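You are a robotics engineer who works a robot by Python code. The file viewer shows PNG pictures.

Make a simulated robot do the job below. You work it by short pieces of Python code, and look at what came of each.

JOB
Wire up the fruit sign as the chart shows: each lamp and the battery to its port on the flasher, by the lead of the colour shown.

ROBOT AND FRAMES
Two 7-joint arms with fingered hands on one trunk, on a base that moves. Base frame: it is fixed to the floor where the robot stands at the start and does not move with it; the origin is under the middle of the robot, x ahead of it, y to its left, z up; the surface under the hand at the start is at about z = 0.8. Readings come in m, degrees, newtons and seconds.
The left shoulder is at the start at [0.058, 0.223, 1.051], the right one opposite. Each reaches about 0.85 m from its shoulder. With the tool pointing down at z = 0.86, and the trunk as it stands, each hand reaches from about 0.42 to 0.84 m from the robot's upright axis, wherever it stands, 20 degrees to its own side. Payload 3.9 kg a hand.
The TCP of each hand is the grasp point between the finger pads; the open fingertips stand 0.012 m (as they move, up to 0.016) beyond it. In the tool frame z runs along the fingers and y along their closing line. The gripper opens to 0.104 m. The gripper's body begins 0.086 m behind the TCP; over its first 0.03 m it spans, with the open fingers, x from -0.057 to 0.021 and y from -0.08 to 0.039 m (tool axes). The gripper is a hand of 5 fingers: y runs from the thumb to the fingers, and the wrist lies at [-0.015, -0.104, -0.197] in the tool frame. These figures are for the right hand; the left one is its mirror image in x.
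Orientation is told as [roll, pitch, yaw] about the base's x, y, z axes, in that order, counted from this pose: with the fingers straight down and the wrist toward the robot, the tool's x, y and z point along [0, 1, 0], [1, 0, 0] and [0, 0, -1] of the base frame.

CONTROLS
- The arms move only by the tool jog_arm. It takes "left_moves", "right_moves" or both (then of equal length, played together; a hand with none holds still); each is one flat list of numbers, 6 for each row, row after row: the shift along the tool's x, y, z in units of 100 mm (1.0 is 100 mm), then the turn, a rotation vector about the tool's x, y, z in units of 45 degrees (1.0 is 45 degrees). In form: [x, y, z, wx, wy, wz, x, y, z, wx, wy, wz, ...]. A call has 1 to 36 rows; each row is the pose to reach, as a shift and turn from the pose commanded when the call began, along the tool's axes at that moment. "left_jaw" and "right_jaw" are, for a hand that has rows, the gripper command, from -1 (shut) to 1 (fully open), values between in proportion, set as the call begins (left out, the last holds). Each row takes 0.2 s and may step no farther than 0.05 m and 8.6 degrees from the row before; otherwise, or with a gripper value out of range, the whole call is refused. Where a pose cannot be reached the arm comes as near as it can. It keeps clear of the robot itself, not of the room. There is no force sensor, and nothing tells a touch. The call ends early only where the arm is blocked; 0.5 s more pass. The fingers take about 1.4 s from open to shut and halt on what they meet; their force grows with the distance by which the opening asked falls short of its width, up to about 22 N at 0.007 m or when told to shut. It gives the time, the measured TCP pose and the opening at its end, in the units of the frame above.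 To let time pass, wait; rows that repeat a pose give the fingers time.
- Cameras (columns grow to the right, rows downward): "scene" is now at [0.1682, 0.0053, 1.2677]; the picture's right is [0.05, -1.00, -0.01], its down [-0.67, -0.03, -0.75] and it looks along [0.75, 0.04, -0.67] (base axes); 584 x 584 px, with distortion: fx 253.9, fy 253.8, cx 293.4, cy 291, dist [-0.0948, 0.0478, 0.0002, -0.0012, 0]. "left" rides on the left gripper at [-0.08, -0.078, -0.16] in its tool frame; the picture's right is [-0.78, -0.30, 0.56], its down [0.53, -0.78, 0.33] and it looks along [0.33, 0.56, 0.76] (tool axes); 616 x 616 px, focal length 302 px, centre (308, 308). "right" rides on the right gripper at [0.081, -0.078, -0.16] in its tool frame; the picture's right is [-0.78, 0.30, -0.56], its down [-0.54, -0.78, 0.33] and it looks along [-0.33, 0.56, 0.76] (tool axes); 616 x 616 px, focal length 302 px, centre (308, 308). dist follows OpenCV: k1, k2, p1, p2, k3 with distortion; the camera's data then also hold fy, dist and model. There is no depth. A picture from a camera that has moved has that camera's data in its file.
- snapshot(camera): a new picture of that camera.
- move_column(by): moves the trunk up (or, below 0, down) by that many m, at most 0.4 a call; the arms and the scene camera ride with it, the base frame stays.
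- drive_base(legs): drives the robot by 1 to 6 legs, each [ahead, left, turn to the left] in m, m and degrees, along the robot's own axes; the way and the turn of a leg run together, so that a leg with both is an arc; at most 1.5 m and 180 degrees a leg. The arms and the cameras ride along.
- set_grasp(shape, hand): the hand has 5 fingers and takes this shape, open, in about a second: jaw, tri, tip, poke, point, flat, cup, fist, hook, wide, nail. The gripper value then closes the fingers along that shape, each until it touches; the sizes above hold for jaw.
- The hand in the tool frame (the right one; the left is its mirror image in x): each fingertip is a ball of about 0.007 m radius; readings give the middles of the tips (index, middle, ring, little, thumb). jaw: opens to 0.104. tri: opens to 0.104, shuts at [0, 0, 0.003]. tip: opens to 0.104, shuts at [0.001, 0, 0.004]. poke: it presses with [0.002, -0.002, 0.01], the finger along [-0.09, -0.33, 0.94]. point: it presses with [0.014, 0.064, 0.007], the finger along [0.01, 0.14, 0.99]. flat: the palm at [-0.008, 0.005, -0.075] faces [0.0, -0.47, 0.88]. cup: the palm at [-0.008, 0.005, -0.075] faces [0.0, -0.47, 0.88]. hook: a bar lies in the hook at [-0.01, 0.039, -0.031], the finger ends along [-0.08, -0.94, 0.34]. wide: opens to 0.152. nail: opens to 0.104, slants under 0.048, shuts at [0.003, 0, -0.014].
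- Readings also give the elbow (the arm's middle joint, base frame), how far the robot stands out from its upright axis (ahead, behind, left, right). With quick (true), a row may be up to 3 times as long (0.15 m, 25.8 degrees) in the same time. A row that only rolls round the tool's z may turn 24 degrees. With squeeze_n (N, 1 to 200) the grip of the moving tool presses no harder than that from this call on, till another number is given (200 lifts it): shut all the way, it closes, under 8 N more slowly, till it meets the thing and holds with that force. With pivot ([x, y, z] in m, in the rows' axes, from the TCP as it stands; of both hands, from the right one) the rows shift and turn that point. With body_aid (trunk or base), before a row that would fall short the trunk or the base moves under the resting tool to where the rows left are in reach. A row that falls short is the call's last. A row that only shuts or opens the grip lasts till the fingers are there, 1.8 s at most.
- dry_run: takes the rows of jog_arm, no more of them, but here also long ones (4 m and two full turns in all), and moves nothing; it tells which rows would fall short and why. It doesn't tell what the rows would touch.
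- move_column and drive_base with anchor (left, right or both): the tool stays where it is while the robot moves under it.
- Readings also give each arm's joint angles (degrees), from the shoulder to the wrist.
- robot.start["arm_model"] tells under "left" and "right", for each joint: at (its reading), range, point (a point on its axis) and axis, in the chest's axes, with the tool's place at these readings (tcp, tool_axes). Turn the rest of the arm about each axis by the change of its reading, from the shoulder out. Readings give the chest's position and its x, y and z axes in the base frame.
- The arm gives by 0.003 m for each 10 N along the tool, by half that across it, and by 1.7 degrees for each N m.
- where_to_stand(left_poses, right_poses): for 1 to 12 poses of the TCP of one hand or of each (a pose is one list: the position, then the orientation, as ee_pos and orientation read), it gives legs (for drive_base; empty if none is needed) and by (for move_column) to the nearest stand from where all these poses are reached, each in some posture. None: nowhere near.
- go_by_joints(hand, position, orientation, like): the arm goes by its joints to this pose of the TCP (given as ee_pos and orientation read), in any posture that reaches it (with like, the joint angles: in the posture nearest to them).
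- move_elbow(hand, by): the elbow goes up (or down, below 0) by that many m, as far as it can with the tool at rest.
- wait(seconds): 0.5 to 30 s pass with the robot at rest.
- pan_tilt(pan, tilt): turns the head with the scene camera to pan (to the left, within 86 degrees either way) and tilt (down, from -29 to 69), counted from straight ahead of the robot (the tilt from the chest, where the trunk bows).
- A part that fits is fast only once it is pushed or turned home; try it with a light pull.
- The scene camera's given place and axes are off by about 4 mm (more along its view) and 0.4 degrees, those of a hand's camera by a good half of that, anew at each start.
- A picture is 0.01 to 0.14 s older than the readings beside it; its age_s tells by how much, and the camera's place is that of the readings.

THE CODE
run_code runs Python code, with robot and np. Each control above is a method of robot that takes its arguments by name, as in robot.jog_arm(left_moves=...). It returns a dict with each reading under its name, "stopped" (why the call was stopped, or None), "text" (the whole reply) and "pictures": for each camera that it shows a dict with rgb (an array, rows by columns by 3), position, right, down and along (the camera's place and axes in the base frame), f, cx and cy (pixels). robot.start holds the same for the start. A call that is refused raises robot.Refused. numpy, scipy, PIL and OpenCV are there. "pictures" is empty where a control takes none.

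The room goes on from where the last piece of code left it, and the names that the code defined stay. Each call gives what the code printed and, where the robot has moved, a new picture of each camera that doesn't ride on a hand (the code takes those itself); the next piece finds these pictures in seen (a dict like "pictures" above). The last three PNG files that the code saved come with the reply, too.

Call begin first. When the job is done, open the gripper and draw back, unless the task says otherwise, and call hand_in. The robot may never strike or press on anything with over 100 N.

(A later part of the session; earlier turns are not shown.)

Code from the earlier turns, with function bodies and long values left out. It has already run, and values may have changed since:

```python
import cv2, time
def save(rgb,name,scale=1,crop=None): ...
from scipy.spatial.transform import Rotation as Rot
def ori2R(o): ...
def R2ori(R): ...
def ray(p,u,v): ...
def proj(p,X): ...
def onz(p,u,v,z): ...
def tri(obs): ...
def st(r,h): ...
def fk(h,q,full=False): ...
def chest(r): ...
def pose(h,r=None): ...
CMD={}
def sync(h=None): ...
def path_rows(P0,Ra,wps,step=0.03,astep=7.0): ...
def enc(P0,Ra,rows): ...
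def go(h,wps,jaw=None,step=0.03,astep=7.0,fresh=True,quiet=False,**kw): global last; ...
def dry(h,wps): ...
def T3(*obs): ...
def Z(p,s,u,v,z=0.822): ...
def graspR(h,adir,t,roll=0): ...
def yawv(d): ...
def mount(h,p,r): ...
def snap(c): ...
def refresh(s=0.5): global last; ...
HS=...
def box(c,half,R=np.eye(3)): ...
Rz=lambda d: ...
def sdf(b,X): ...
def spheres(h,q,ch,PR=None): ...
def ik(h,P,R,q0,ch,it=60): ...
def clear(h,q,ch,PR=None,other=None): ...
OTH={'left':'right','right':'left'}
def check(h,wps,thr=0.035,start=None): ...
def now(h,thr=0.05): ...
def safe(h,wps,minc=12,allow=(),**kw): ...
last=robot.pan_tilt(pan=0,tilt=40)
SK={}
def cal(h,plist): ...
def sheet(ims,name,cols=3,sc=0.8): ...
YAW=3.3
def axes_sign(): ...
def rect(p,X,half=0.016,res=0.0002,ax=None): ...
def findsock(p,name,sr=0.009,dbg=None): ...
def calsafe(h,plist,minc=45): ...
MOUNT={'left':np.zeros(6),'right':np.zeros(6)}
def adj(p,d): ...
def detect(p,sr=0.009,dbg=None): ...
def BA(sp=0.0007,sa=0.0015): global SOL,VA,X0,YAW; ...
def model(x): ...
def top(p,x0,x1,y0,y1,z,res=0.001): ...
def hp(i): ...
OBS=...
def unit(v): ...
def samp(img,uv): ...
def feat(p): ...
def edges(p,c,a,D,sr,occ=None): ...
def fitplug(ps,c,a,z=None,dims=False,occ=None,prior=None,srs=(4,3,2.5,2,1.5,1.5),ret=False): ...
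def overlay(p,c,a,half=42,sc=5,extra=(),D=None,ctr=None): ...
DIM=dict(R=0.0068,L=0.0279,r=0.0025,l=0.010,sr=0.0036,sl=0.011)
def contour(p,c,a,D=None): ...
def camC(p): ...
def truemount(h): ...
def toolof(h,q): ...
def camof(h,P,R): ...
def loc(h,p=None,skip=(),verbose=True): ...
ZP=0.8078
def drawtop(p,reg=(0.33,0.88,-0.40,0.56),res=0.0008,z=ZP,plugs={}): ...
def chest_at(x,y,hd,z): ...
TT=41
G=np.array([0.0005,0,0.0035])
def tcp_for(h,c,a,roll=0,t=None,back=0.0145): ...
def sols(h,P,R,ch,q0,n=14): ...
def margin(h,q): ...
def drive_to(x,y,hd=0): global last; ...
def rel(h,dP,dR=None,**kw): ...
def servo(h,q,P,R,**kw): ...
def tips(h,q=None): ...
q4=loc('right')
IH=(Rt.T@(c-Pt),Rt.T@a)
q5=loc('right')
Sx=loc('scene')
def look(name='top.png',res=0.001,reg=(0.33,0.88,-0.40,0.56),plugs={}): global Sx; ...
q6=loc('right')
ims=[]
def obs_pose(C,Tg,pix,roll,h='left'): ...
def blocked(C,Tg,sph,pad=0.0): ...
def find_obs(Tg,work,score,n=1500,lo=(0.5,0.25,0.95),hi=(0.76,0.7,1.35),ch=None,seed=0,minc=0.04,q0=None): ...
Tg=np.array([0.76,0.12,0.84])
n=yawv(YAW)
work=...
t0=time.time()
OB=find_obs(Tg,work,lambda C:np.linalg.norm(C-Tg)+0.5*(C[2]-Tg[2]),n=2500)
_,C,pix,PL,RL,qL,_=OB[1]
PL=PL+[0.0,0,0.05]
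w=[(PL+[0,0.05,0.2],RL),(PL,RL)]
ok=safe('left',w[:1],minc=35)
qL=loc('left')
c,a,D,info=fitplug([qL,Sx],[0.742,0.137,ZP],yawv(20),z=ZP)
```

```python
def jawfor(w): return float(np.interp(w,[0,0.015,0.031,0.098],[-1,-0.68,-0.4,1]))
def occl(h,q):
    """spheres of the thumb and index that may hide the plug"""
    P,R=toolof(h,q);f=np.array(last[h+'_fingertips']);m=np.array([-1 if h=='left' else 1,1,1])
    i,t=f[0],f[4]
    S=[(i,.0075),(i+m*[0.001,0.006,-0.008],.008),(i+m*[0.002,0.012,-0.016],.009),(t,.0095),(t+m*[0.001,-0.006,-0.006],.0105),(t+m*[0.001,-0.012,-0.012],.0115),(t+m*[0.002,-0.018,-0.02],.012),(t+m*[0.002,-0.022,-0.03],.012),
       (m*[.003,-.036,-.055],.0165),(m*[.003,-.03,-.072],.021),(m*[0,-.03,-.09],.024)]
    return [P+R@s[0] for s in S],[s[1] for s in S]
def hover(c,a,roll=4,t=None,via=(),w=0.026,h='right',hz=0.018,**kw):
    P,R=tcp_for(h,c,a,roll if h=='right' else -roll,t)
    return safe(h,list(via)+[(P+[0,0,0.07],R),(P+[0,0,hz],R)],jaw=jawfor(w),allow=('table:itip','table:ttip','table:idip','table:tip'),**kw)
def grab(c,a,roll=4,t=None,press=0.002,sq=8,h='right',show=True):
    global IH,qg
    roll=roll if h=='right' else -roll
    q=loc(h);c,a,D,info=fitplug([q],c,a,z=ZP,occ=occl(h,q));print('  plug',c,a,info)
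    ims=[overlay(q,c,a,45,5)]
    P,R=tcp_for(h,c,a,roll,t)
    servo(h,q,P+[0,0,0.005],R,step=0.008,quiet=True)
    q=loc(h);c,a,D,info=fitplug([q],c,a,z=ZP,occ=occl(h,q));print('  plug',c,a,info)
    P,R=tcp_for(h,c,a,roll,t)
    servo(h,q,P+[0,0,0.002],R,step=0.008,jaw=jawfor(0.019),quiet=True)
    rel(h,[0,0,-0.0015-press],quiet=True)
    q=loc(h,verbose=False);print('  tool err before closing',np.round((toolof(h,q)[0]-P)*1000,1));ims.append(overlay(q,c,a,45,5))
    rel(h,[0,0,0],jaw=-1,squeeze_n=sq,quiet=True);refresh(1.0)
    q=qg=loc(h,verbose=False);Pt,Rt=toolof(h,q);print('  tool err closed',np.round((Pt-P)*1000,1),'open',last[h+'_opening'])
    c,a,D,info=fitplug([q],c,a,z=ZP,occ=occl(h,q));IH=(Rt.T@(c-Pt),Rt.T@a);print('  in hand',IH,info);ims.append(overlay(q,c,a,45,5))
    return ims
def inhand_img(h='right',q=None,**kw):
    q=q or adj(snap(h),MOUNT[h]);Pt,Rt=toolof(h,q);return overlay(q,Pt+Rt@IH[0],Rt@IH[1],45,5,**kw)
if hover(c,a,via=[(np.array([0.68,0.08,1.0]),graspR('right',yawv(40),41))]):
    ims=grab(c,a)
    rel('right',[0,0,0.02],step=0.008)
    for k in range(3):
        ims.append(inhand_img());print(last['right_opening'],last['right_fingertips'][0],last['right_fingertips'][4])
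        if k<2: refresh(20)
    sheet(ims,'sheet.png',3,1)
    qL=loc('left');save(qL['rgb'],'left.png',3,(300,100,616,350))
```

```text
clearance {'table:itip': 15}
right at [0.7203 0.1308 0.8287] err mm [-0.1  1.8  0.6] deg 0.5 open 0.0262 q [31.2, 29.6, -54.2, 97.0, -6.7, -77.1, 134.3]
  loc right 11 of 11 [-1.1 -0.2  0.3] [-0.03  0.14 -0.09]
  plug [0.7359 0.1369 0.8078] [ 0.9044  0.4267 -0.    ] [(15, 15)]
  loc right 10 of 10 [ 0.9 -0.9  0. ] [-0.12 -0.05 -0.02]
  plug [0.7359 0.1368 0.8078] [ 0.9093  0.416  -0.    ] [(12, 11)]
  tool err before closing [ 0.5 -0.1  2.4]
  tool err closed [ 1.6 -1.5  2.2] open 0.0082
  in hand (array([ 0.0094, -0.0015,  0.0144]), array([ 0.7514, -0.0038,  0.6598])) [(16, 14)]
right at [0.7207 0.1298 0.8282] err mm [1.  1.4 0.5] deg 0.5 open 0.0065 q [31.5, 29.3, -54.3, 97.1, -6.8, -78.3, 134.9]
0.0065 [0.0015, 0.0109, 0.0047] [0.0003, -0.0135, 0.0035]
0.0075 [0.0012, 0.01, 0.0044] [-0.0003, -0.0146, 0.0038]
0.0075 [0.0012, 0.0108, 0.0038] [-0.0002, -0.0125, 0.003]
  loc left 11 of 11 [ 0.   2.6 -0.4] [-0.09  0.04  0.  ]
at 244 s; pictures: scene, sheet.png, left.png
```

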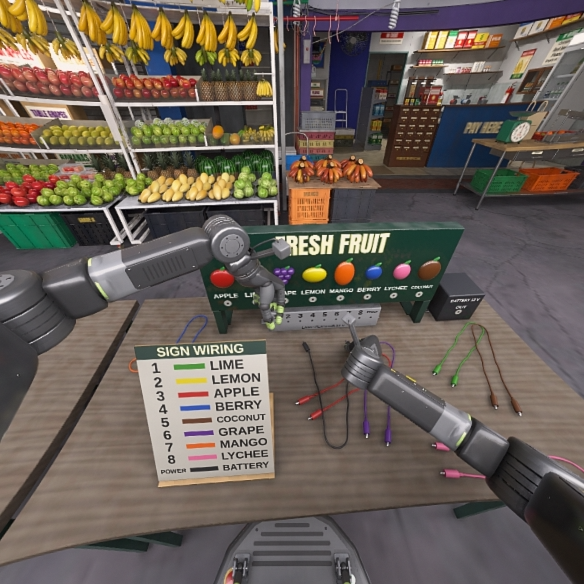

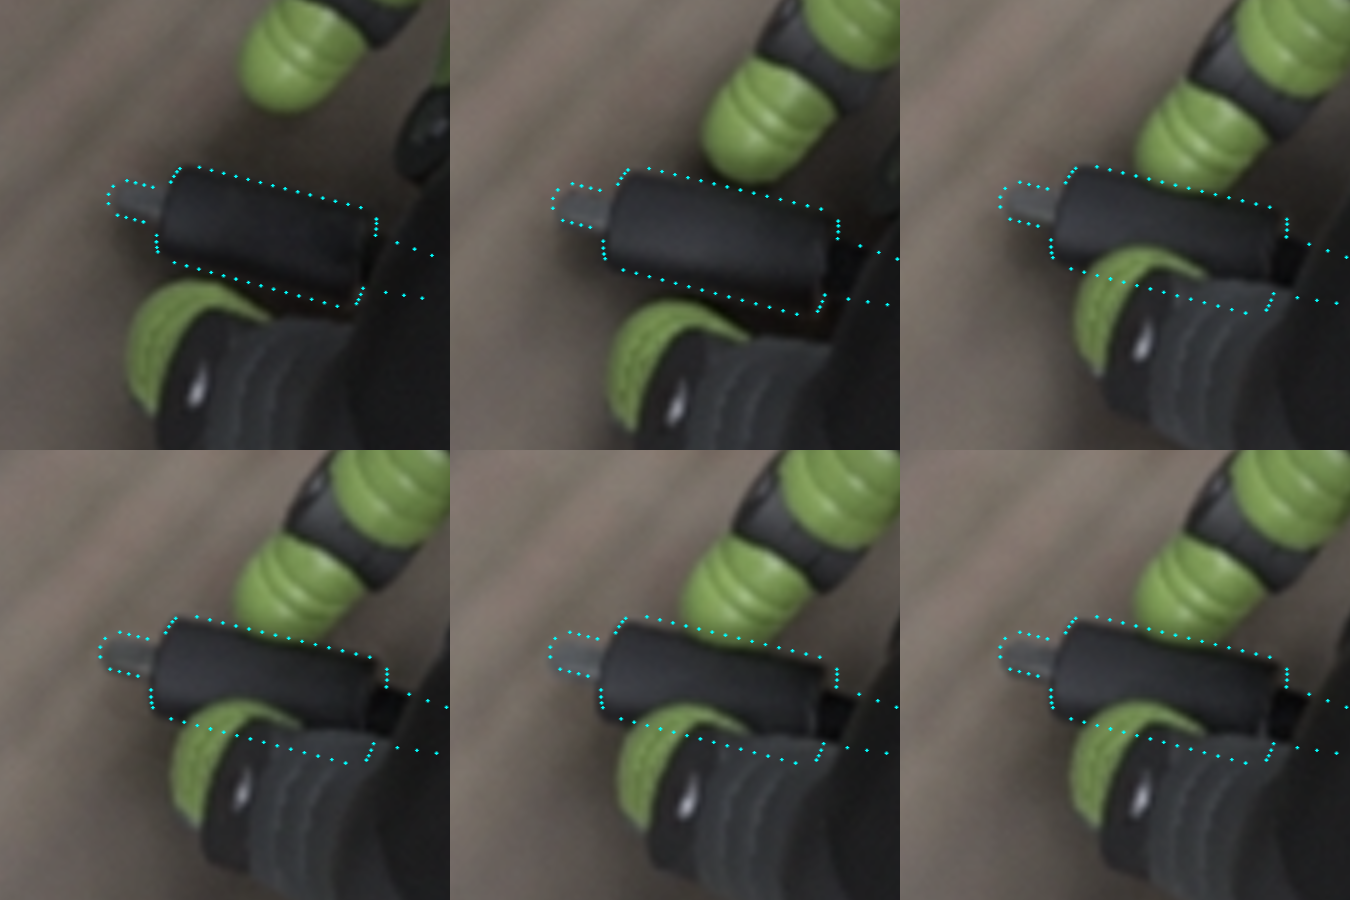

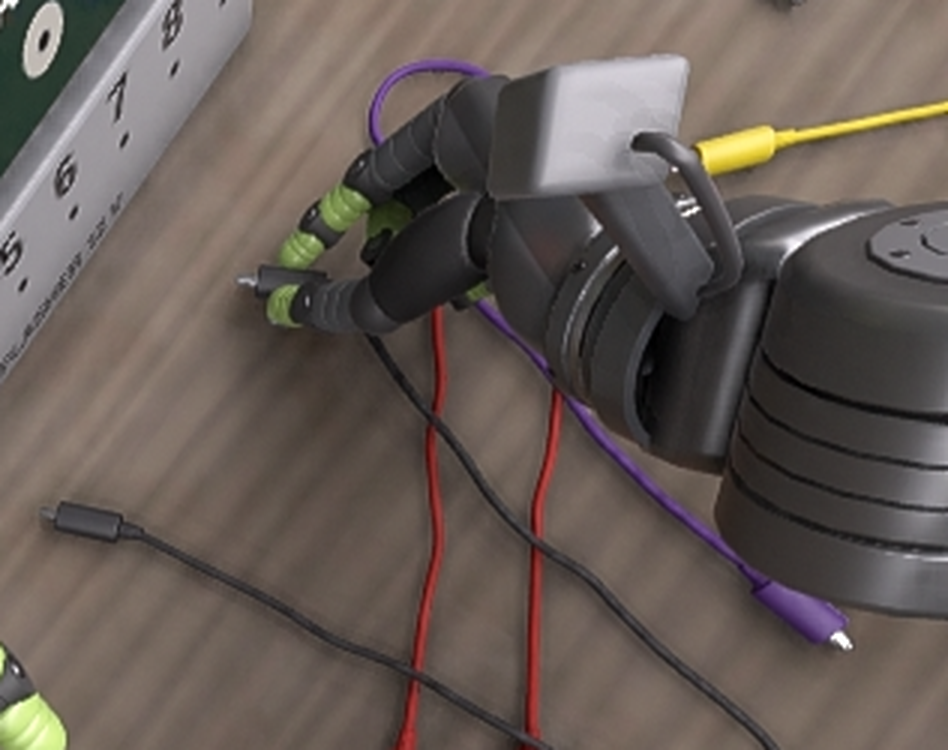

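```python
NIN=yawv(YAW)
def pose_for(c,a,roll,ih=None,h='right'):
    """tool pose that puts the held plug's front centre at c with axis a"""
    ci,ai=ih or IH;R=graspR(h,a,TT,roll);R=Rot.align_vectors([unit(a)],[R@ai])[0].as_matrix()@R
    return np.array(c)-R@ci,R
def held(h,q,ih=None):
    ci,ai=ih or IH;P,R=toolof(h,q);return P+R@ci,R@ai
def stereo(h='right',sig=(0.002,0.08),sc=None,srs=(3,2.5,2,1.5,1.5)):
    global IH,qR,qO
    qR=loc(h);qO=loc(OTH[h]);c0,a0=held(h,qR);oc=occl(h,qR)
    pr=lambda c,a:np.r_[((c-a*.014)-(c0-a0*.014))/sig[0],(a-a0)/sig[1]]
    c,a,D,info=fitplug([qR,qO],c0,a0,occ=oc,prior=pr,srs=srs)
    P,R=toolof(h,qR);IH=(R.T@(c-P),R.T@a)
    print('  stereo',info,'moved mm',np.round((c-c0)*1000,1),'deg %.1f'%np.degrees(np.arccos(min(1,a@a0))),'IH',IH,'open',last[h+'_opening'])
    return c,a
def insock(name,c,a):
    n,r,u=axes_sign();d=c+a*DIM['l']-SK[name]
    return 'tip: gap %.1f right %.1f up %.1f mm; axis right %.1f up %.1f deg'%(-d@n*1000,d@r*1000,d@u*1000,np.degrees(a@r),np.degrees(a@u))
def pair(name,c,a,hr=45,hl=25):
    ex=[(SK[name],(255,0,0))];ctr=c+a*0.004
    return [overlay(qR,c,a,hr,7,ex,ctr=ctr),overlay(qO,c,a,hl,12,ex,ctr=ctr)]
name='p9';ROLL=45
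w=[pose_for(SK[name]-NIN*0.08+[0,0.02,0.03],yawv(10),20),pose_for(SK[name]-NIN*0.04,NIN,ROLL)]
if safe('right',w,step=0.015,allow=('table:itip','table:idip','table:ipip')):
    c,a=stereo();print(insock(name,c,a))
    sheet(pair(name,c,a),'sheet.png',2,1)
```

```text
clearance {'table:itip': 23}
right at [0.7619 0.0455 0.8486] err mm [-0.5  0.9  0.4] deg 0.5 open 0.0081 q [29.9, 33.3, -28.5, 87.1, 31.6, -69.0, 137.3]
  loc right 9 of 9 [-0.4  0.1 -0.9] [ 0.01  0.06 -0.03]
  loc left 11 of 11 [-0.1  2.8 -0.2] [-0.05  0.06  0.01]
  stereo [(26, 24), (31, 30)] moved mm [0.5 0.1 0.3] deg 1.0 IH (array([ 0.0099, -0.0017,  0.0146]), array([0.7619, 0.0021, 0.6477])) open 0.0081
tip: gap 29.6 right -1.0 up 0.5 mm; axis right 0.8 up 0.6 deg
at 247 s; pictures: scene, sheet.png
```

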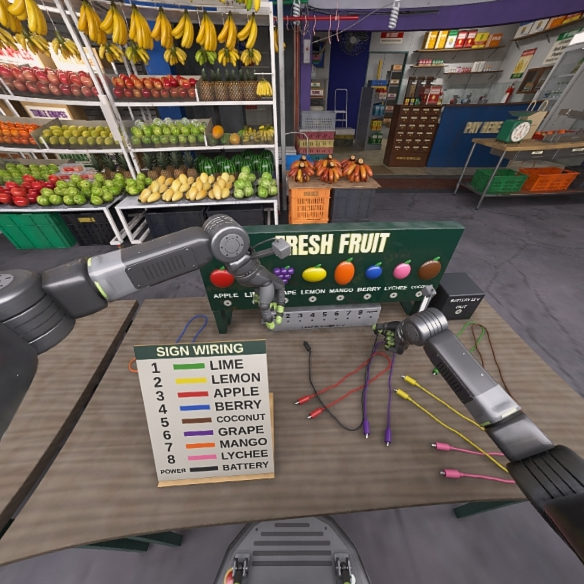

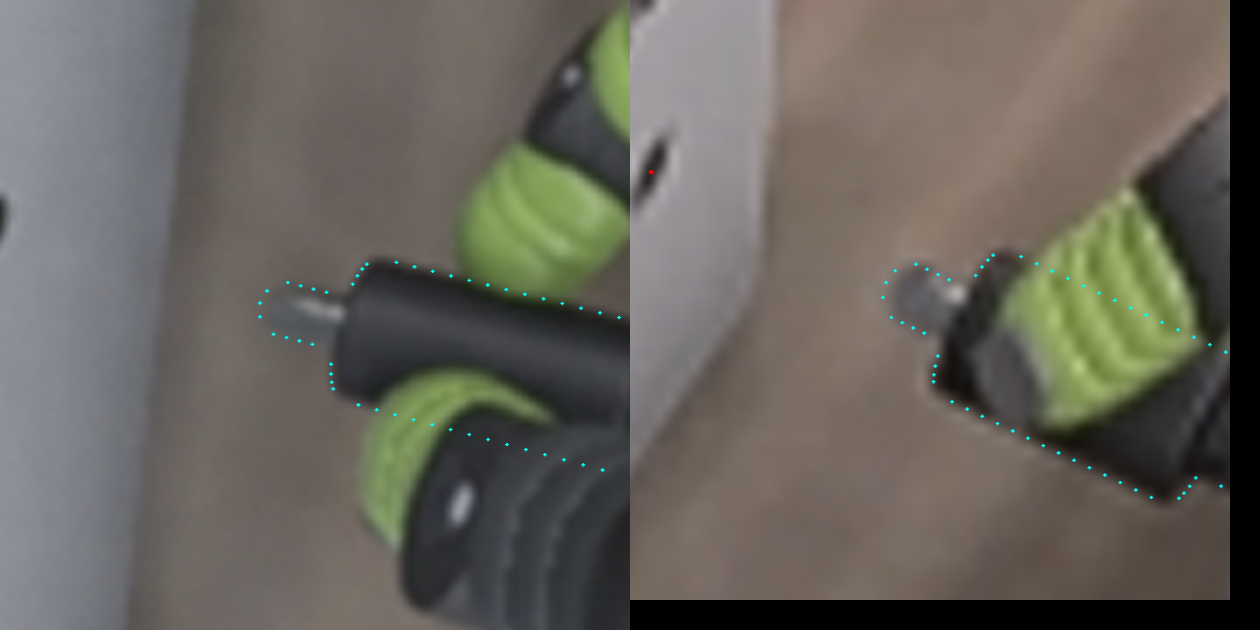

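```python
def align(name,gap,c,a,h='right',ang=True,step=0.008):
    """move the held plug (measured c,a in picture qR) to the socket axis"""
    P,R=toolof(h,qR);dR=Rot.align_vectors([NIN],[a])[0].as_matrix() if ang else np.eye(3)
    tip=c+a*DIM['l'];P2=SK[name]-NIN*gap+dR@(P-tip)
    return rel(h,P2-P,dR,step=step,quiet=True)
align(name,0.004,c,a)
c,a=stereo();print(insock(name,c,a));ims=pair(name,c,a)
align(name,0.002,c,a,ang=False)
c,a=stereo();print(insock(name,c,a));ims+=pair(name,c,a)
sheet(ims,'sheet.png',2,.9);print(now('right',.04))
```

```text
loc right 9 of 9 [ 0.3 -2.   1.2] [-0.04  0.04  0.01]
  loc left 11 of 11 [-0.1  2.8 -0.2] [-0.04  0.07  0.01]
  stereo [(23, 22), (36, 35)] moved mm [ 0.1  0.7 -1.2] deg 1.0 IH (array([ 0.0091, -0.0014,  0.0157]), array([0.751 , 0.0031, 0.6603])) open 0.0077
tip: gap 3.4 right -1.8 up -2.1 mm; axis right -0.4 up -0.7 deg
  loc right 9 of 9 [ 0.5 -0.8  0.4] [-0.02  0.   -0.08]
  loc left 11 of 11 [-0.1  2.7 -0.2] [-0.06  0.06  0.01]
  stereo [(26, 23), (33, 32)] moved mm [-0.4  0.3  1.4] deg 2.7 IH (array([ 0.0093, -0.0026,  0.0149]), array([ 0.7669, -0.0362,  0.6408])) open 0.0083
tip: gap 2.9 right 0.2 up 2.3 mm; axis right -0.9 up 1.9 deg
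{'table:ipip': 24, 'sign:tip': 38, 'lamps:cam': 25, 'flasher:itip': 19}
at 255 s; pictures: scene, sheet.png
```

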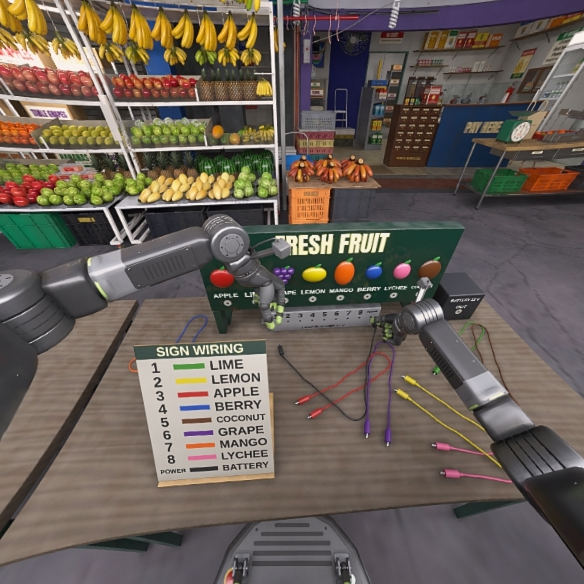

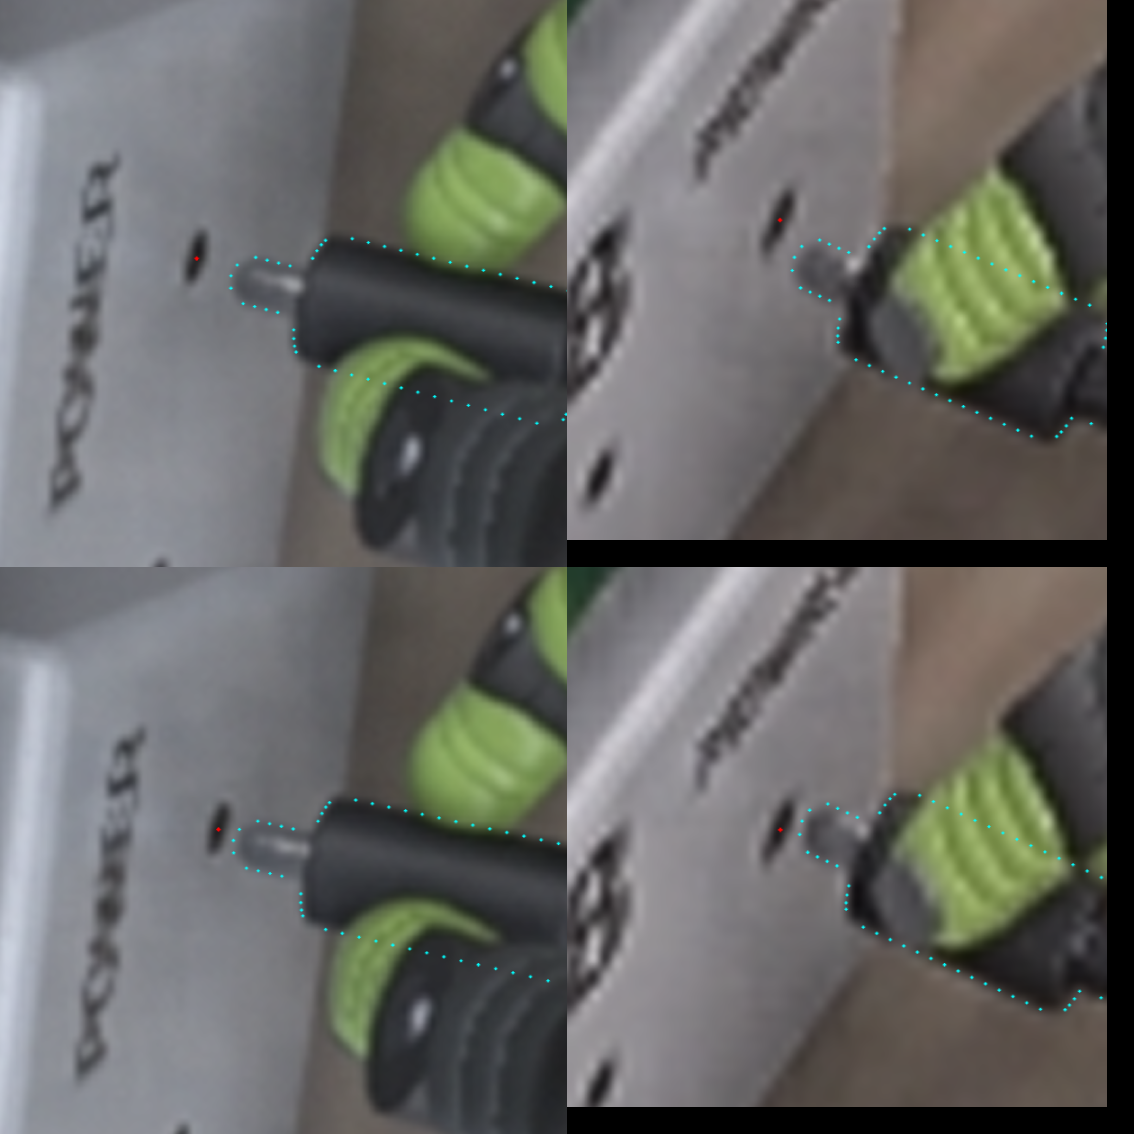

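```python
refresh(1)
for k in range(2):
    c,a=stereo();print(insock(name,c,a),toolof('right',qR)[0],toolof('right',adj(snap('right'),MOUNT['right']))[0])
print(last['right_ee_pos'],CMD['right'][0])
align(name,0.002,c,a,ang=False);refresh(1)
c,a=stereo();print(insock(name,c,a),toolof('right',qR)[0],toolof('right',adj(snap('right'),MOUNT['right']))[0]);print(last['right_ee_pos'],CMD['right'][0])
sheet(pair(name,c,a),'sheet.png',2,.9)
dbg=[];detect(qR,0.004,dbg);detect(qO,0.004,dbg);sheet(dbg,'dbg.png',10,.55)
```

```text
loc right 9 of 9 [ 0.4 -0.7  0.4] [-0.02  0.   -0.08]
  loc left 11 of 11 [-0.1  2.7 -0.2] [-0.06  0.06  0.01]
  stereo [(26, 25), (34, 34)] moved mm [ 0.6 -0.6 -0.6] deg 3.2 IH (array([ 0.0098, -0.0017,  0.0152]), array([0.7674, 0.0201, 0.6409])) open 0.0071
tip: gap 2.3 right 1.2 up 1.4 mm; axis right 1.4 up -0.3 deg [0.7894 0.0449 0.8499] [0.7897 0.0455 0.8505]
  loc right 9 of 9 [ 0.5 -0.7  0.4] [-0.02 -0.   -0.08]
  loc left 11 of 11 [-0.1  2.7 -0.2] [-0.06  0.06  0.01]
  stereo [(26, 25), (34, 34)] moved mm [ 0. -0. -0.] deg 0.2 IH (array([ 0.0098, -0.0017,  0.0152]), array([0.7673, 0.0228, 0.6409])) open 0.0071
tip: gap 2.3 right 1.3 up 1.3 mm; axis right 1.5 up -0.5 deg [0.7894 0.0449 0.8499] [0.7897 0.0455 0.8505]
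[0.7897, 0.0442, 0.8497] [0.7897 0.0433 0.8501]
  loc right 9 of 9 [-0.1 -0.5 -0.6] [-0.07  0.05  0.01]
  loc left 11 of 11 [-0.1  2.8 -0.2] [-0.05  0.06  0.01]
  stereo [(27, 22), (32, 32)] moved mm [-0.4  0.3  0.5] deg 1.8 IH (array([ 0.0096, -0.0023,  0.0148]), array([ 0.7631, -0.0074,  0.6462])) open 0.009
tip: gap 2.6 right -0.9 up 0.6 mm; axis right -0.0 up 0.5 deg [0.7894 0.0464 0.8484] [0.7896 0.0468 0.8478]
[0.7902, 0.0456, 0.8477] [0.7899 0.0446 0.8488]
at 259 s; pictures: scene, sheet.png, dbg.png
```

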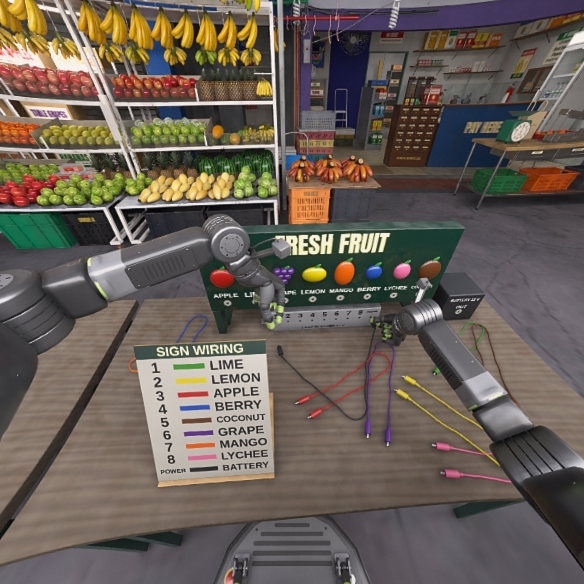

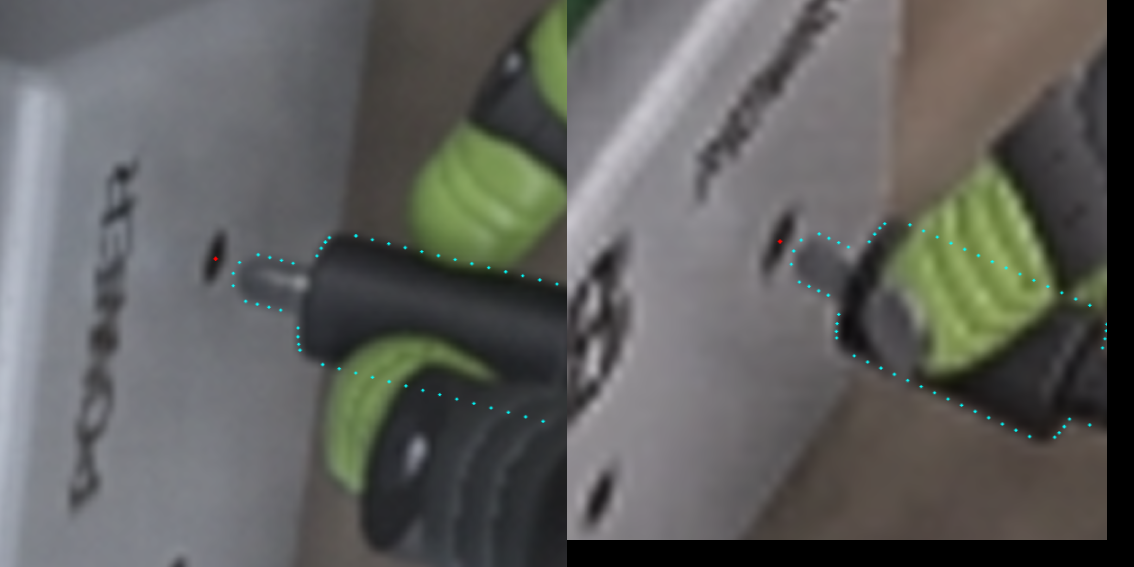

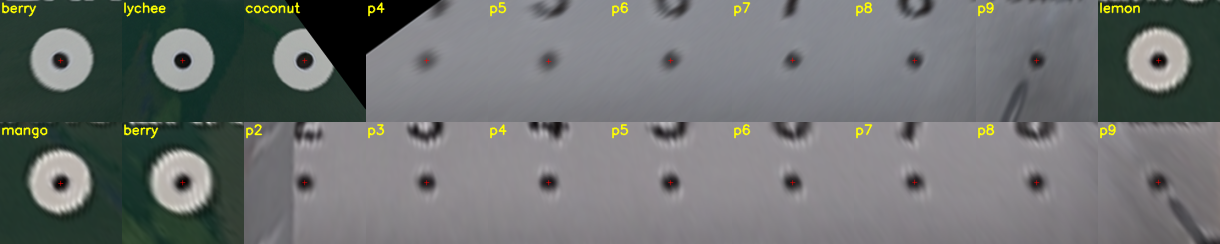

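```python
n_,r_,u_=axes_sign()
rel('right',r_*0.0005-u_*0.0003,quiet=True)
ims=[]
for d in (0.007,0.007):
    rel('right',NIN*d,step=0.002);refresh(0.5)
    qR=loc('right',skip=(name,));qO=loc('left',skip=(name,));c,a=held('right',qR);print(insock(name,c,a),last['right_opening'])
    ims+=pair(name,c,a)
sheet(ims,'sheet.png',2,.9)
```

```text
right at [0.797  0.0449 0.8483] err mm [ 0.1  0.3 -0.2] deg 0.6 open 0.0091 q [35.8, 29.6, -29.3, 77.5, 32.4, -67.6, 132.6]
  loc right 8 of 8 [ 0.  -0.2 -0.6] [-0.1  -0.03  0.01]
  loc left 10 of 10 [ 0.   2.6 -0.2] [-0.08  0.05 -0.  ]
tip: gap -4.1 right 0.5 up 0.3 mm; axis right -0.0 up 0.5 deg 0.0086
right at [0.8026 0.0426 0.8515] err mm [-1.3 -2.5  3. ] deg 0.7 open 0.0078 q [36.9, 29.1, -29.3, 75.7, 32.5, -67.3, 131.9]
  loc right 8 of 8 [ 0.2 -0.6  0.4] [-0.05 -0.04 -0.02]
  loc left 10 of 10 [-0.3  1.8 -1.7] [-0.02  0.1   0.01]
tip: gap -11.1 right 3.6 up 2.1 mm; axis right 0.1 up 0.6 deg 0.0085
at 263 s; pictures: scene, sheet.png
```

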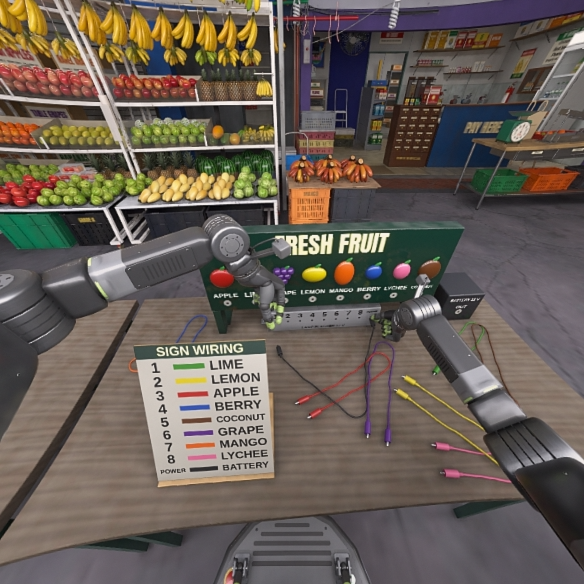

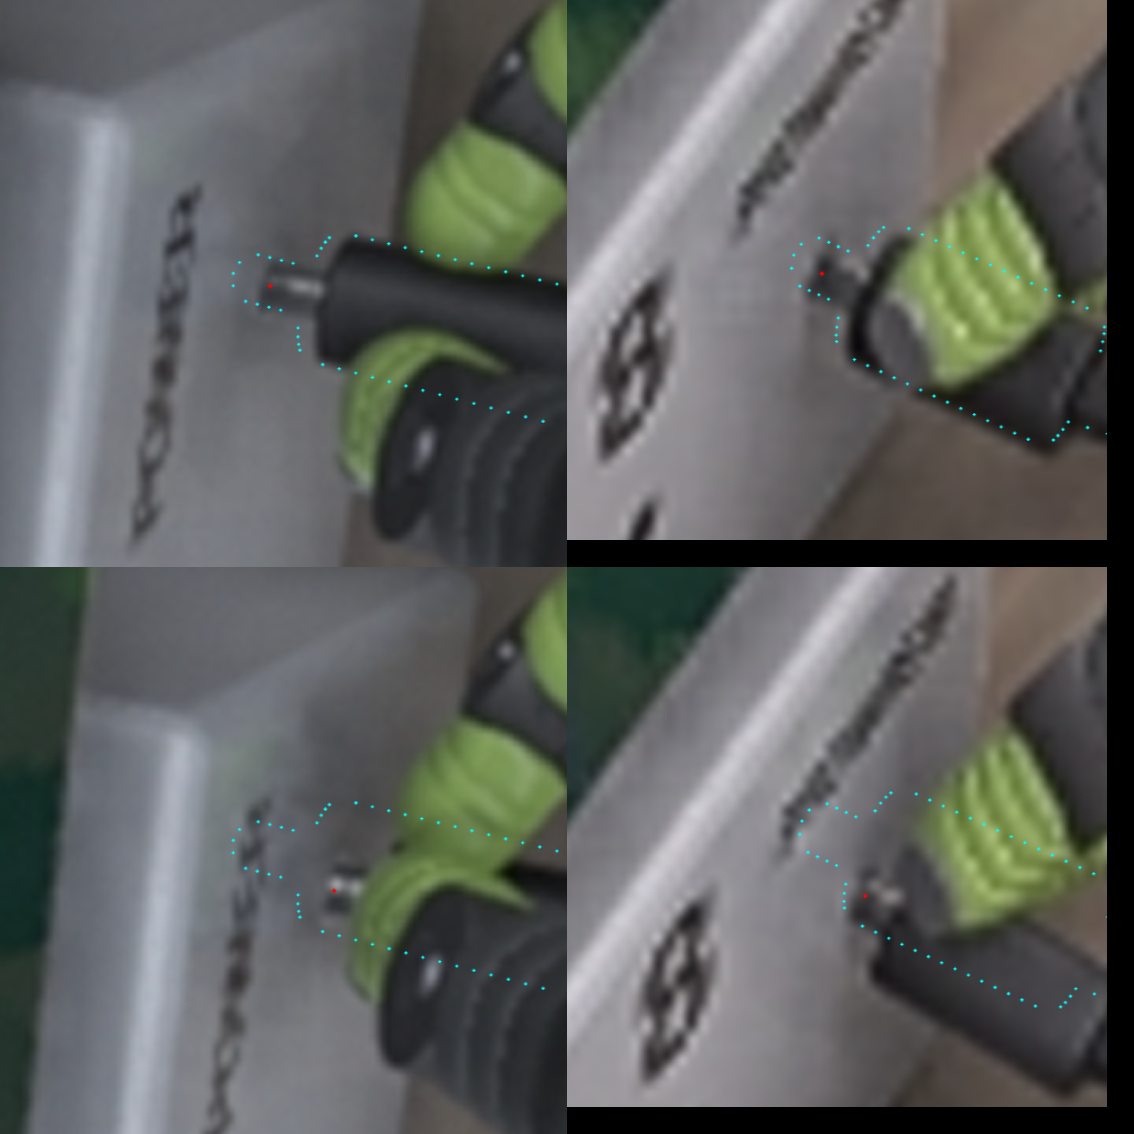

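```python
print(last['right_fingertips'])
rel('right',[0,0,0],jaw=jawfor(0.028));refresh(0.5)
qR=loc('right',skip=(name,));qO=loc('left',skip=(name,))
c=SK[name]-NIN*0.006;a=NIN
c,a,D,info=fitplug([qR,qO],c,a,occ=occl('right',qR));print(insock(name,c,a),info)
sheet([overlay(qR,c,a,55,6),overlay(qO,c,a,33,10)],'sheet.png',2,1)
```

```text
[[0.0014, 0.0058, 0.0031], [-0.0078, -0.0028, -0.0545], [-0.0247, -0.0051, -0.0615], [-0.0376, -0.0068, -0.0688], [0.0011, -0.0081, 0.0002]]
right at [0.8034 0.0455 0.8493] err mm [-0.5  0.4  0.8] deg 0.5 open 0.0293 q [37.2, 28.9, -29.4, 75.3, 32.9, -67.6, 131.4]
  loc right 8 of 8 [ 0.3 -1.  -0.2] [-0.05  0.01  0.01]
  loc left 10 of 10 [-0.5  2.  -1.7] [-0.01  0.1   0.  ]
tip: gap -4.2 right 0.3 up 0.4 mm; axis right 0.8 up 7.5 deg [(29, 29), (33, 33)]
at 265 s; pictures: scene, sheet.png
```

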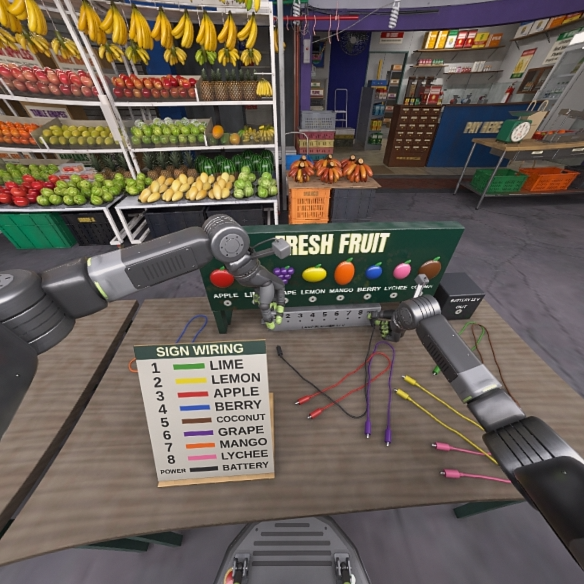

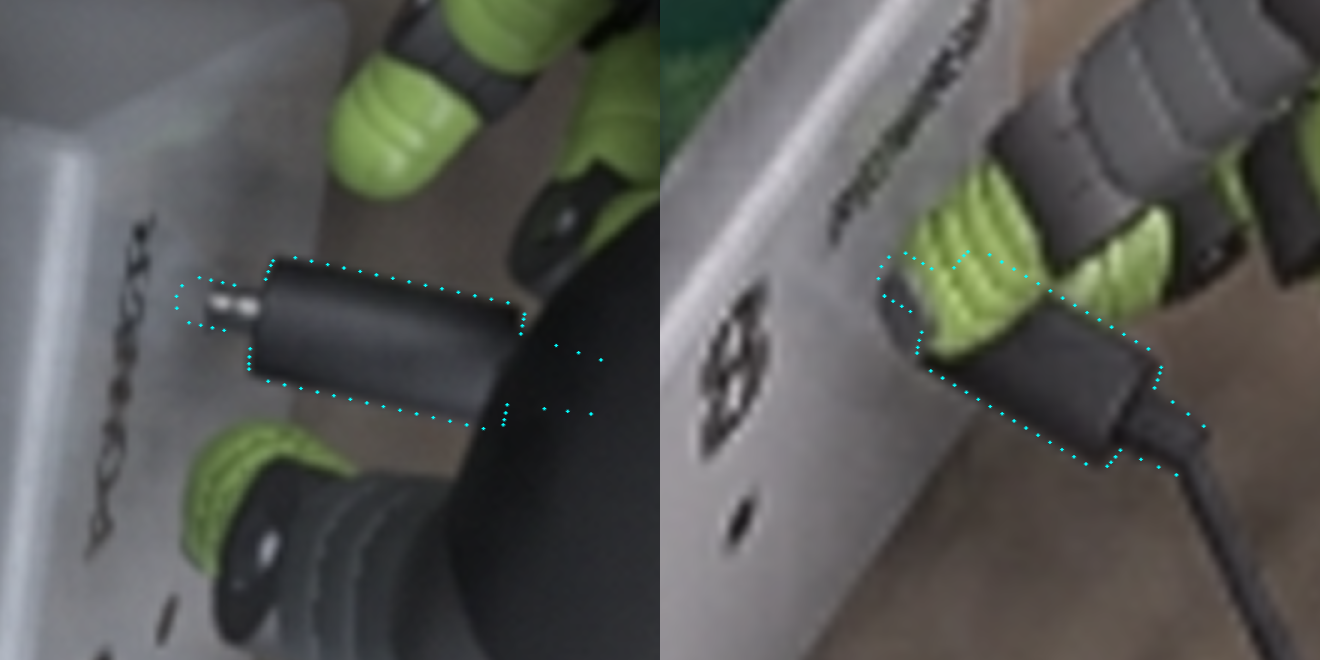

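```python
def regrip(name,c,a,roll,back=0.017,deep=0.0015,t=None,sq=20,h='right'):
    global IH,qR
    R=graspR(h,NIN,t or TT,roll);up=R@np.array([np.sin(np.radians(t or TT))*(1 if h=='right' else -1),0,-np.cos(np.radians(t or TT))])
    P=c-a*back-R@(G+[0,-0.0005,0])-up*deep
    servo(h,qR,P,R,step=0.005,quiet=True);qR=loc(h,skip=(name,),verbose=False)
    print('  regrip err',np.round((toolof(h,qR)[0]-P)*1000,1))
    servo(h,qR,P,R,step=0.005,jaw=jawfor(0.019),quiet=True)
    rel(h,[0,0,0],jaw=-1,squeeze_n=sq,quiet=True);refresh(1.0)
def seated(name,c,a,h='right'):
    global qR,qO
    qR=loc(h,skip=(name,),verbose=False);qO=loc(OTH[h],skip=(name,),verbose=False);n,r,u=axes_sign()
    def pr(c,a):
        d=c+a*((SK[name]-c)@n/(a@n))-SK[name];return [d@r/0.0004,d@u/0.0004,a@r/0.15,a@u/0.15]
    c,a,D,info=fitplug([qR,qO],c,a,occ=occl(h,qR),prior=pr)
    print('  ',insock(name,c,a),info,'open',last[h+'_opening'],last[h+'_fingertips'][0],last[h+'_fingertips'][4])
    return c,a
def pair2(c,a): return [overlay(qR,c,a,45,6),overlay(qO,c,a,27,10)]
regrip(name,c,a,ROLL)
c,a=seated(name,c,a);ims=pair2(c,a)
gp=c-a*0.017;d=SK[name]-gp;d-=NIN*(d@NIN);print('level by',d*1000)
rel('right',d,step=0.002,quiet=True)
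rel('right',NIN*0.004,step=0.002);refresh(.5)
c,a=seated(name,SK[name]-NIN*0.004,NIN);ims+=pair2(c,a)
sheet(ims,'sheet.png',2,1)
```

```text
regrip err [-0.3  1.2 -0.4]
   tip: gap -4.2 right 0.0 up 0.2 mm; axis right -1.8 up 5.2 deg [(34, 34), (24, 22)] open 0.0067 [0.0003, 0.0097, 0.004] [-0.0003, -0.0116, 0.0035]
level by [-0.0603  0.8568  2.2091]
right at [0.7946 0.0508 0.8431] err mm [-4.   1.3 -2.7] deg 0.2 open 0.0066 q [35.2, 28.8, -29.4, 77.7, 30.4, -67.6, 134.0]
   tip: gap -4.6 right -0.0 up 0.2 mm; axis right -1.7 up 4.8 deg [(34, 33), (24, 24)] open 0.0066 [0.0003, 0.0097, 0.004] [-0.0009, -0.0119, 0.0026]
at 271 s; pictures: scene, sheet.png
```

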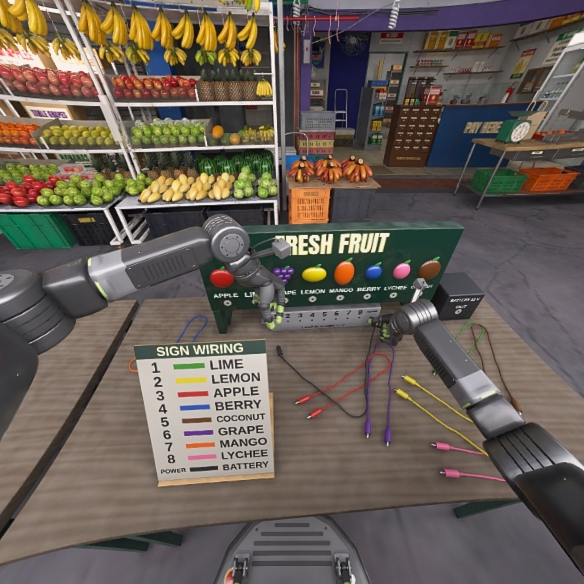

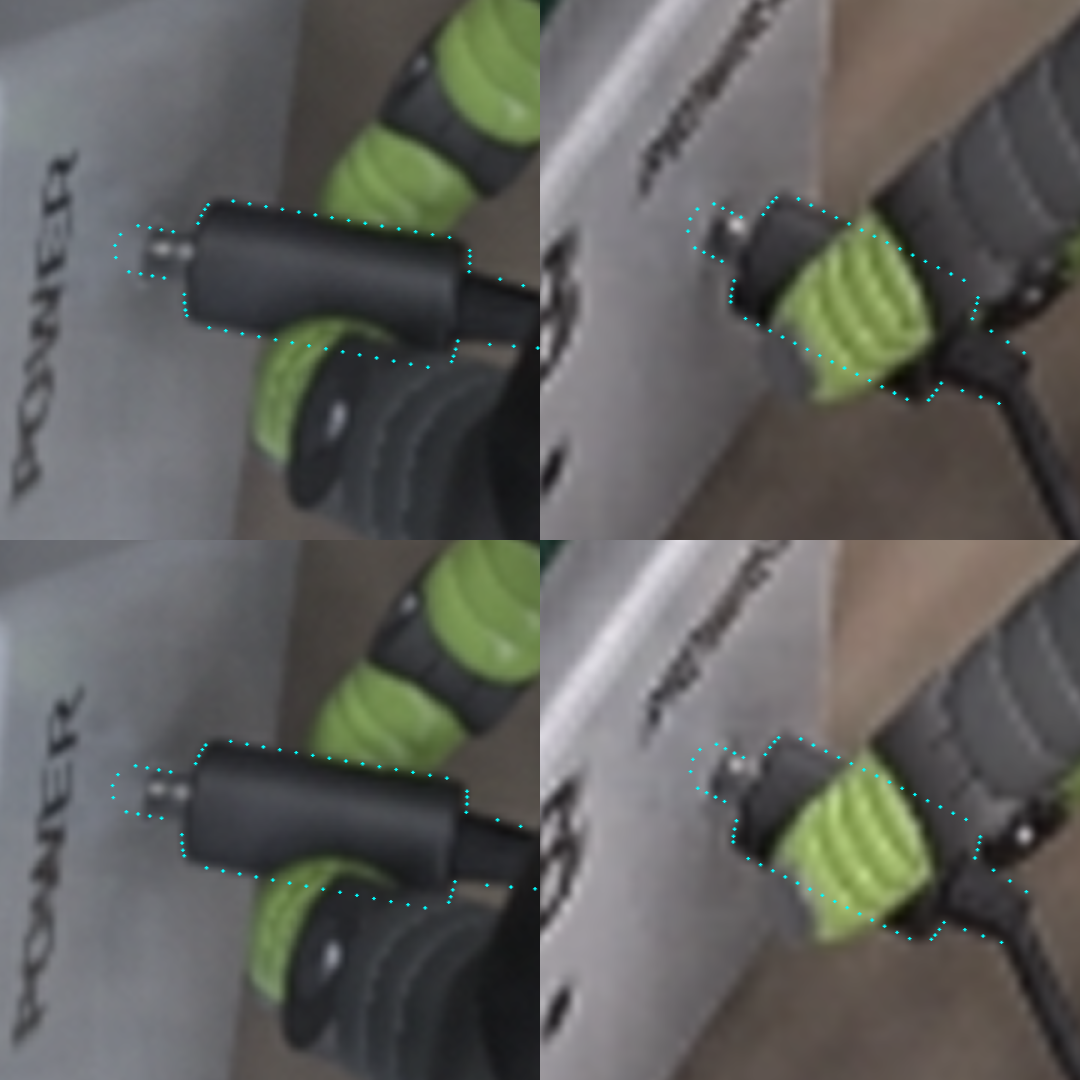

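```python
T1=toolof('right',qR)[0]
rel('right',-d-NIN*0.003,step=0.002)
c,a=seated(name,c,a);print(toolof('right',qR)[0]-T1)
def level(name,a,h='right',f=1.0):
    P,R=toolof(h,qR);dR=Rot.from_rotvec(Rot.align_vectors([NIN],[a])[0].as_rotvec()*f).as_matrix();o=SK[name]+NIN*0.002
    rel(h,o+dR@(P-o)-P,dR,step=0.002,astep=2,quiet=True)
level(name,a)
c,a=seated(name,SK[name]-NIN*0.0055,NIN);ims=pair2(c,a);T1=toolof('right',qR)[0]
rel('right',NIN*0.005,step=0.002);refresh(.5)
c,a=seated(name,c+NIN*0.002,NIN);ims+=pair2(c,a);print(toolof('right',qR)[0]-T1)
sheet(ims,'sheet.png',2,1)
```

```text
right at [0.7943 0.0482 0.8418] err mm [-1.3 -0.2 -1.8] deg 0.3 open 0.0066 q [35.0, 28.9, -29.3, 77.8, 30.4, -67.3, 133.9]
   tip: gap -4.7 right 0.1 up 0.3 mm; axis right -1.3 up 6.3 deg [(33, 33), (24, 23)] open 0.0066 [0.0003, 0.0097, 0.004] [-0.0009, -0.0119, 0.0026]
[-0.0002 -0.     -0.0006]
   tip: gap -4.9 right 0.1 up 0.1 mm; axis right 1.2 up 0.3 deg [(32, 30), (26, 24)] open 0.0066 [0.0003, 0.0097, 0.004] [0.0004, -0.0121, 0.0034]
right at [0.7963 0.0516 0.8454] err mm [-4.   2.3 -1.1] deg 0.5 open 0.0066 q [40.0, 27.6, -31.2, 73.4, 33.2, -74.2, 133.7]
   tip: gap -5.6 right 0.1 up 0.2 mm; axis right 0.3 up 0.9 deg [(32, 29), (26, 24)] open 0.0066 [0.0003, 0.0097, 0.004] [-0.001, -0.0123, 0.0032]
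[ 0.0016 -0.0004  0.0001]
at 274 s; pictures: scene, sheet.png
```

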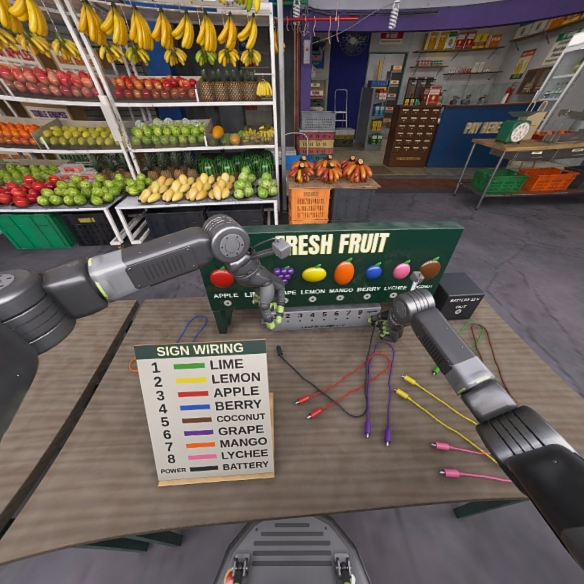

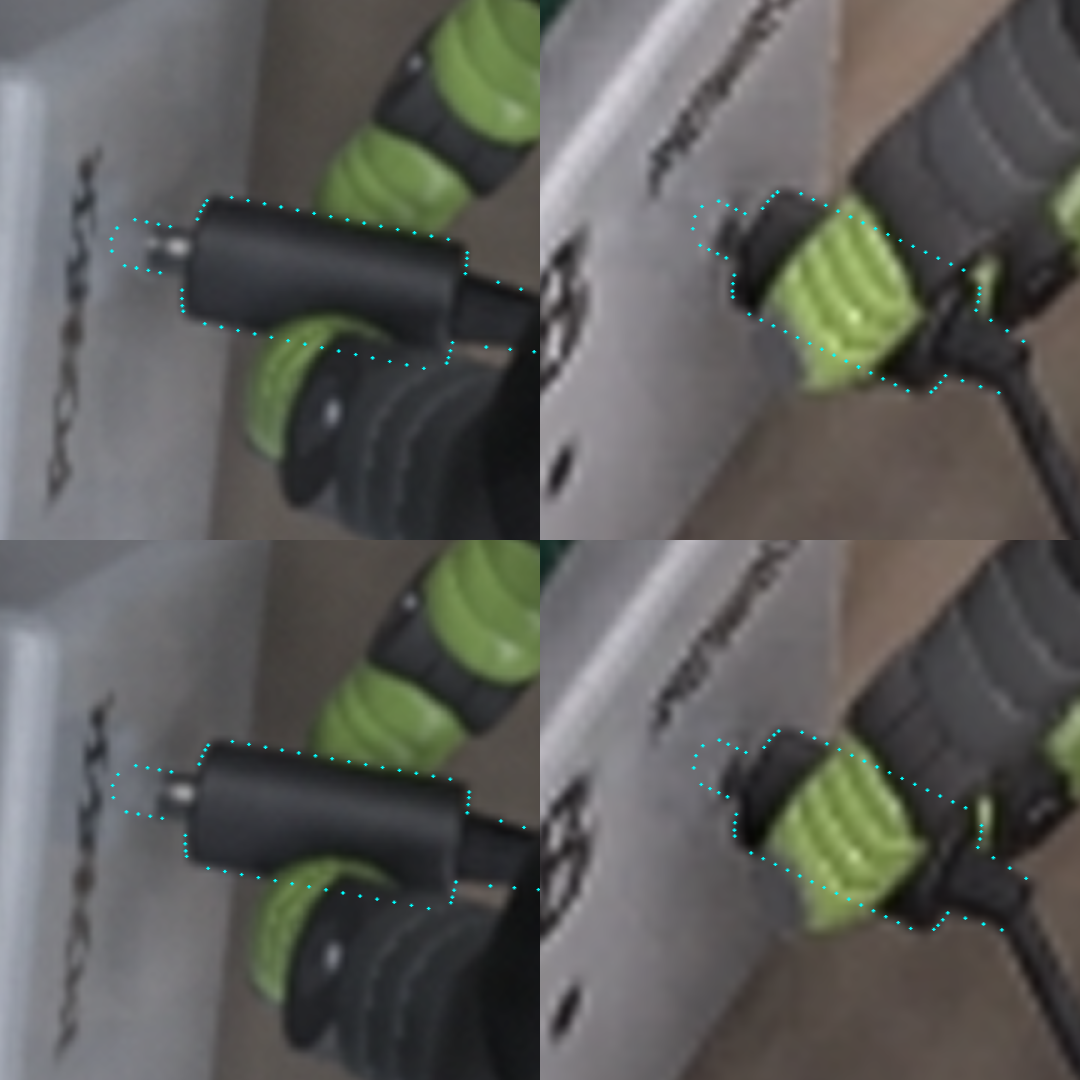

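```python
def upv(R,h='right'): return unit(-R[:,2]-NIN*(-R[:,2]@NIN))
UP=upv(CMD['right'][1]);print(UP)
def force(h='right'):
    P,R=toolof(h,qR);dl=CMD[h][0]-P;F=R@(np.array([6.7,6.7,3.3])*1000*(R.T@dl));U=upv(R)
    return 'cmd-actual mm: fwd %.1f up %.1f side %.1f | N fwd %.0f up %.0f side %.0f'%(dl@NIN*1e3,dl@U*1e3,dl@np.cross(NIN,U)*1e3,F@NIN,F@U,F@np.cross(NIN,U))
print(force())
rel('right',-UP*0.0025,step=0.001);refresh(.5)
c,a=seated(name,c+NIN*0.001,NIN);ims=pair2(c,a);print(force())
sheet(ims,'sheet.png',2,1)
```

```text
[ 0.0454 -0.6444  0.7634]
cmd-actual mm: fwd 4.3 up 1.9 side 0.5 | N fwd 26 up 16 side 3
right at [0.7963 0.0525 0.8449] err mm [-3.9  1.6  0.3] deg 0.5 open 0.0068 q [40.0, 27.4, -31.3, 73.2, 33.0, -74.0, 133.7]
   tip: gap -5.8 right 0.2 up 0.4 mm; axis right 2.4 up 3.7 deg [(31, 31), (26, 23)] open 0.0068 [0.0003, 0.0097, 0.004] [-0.001, -0.0123, 0.0032]
cmd-actual mm: fwd 3.8 up 1.2 side 0.5 | N fwd 23 up 11 side 3
at 275 s; pictures: scene, sheet.png
```

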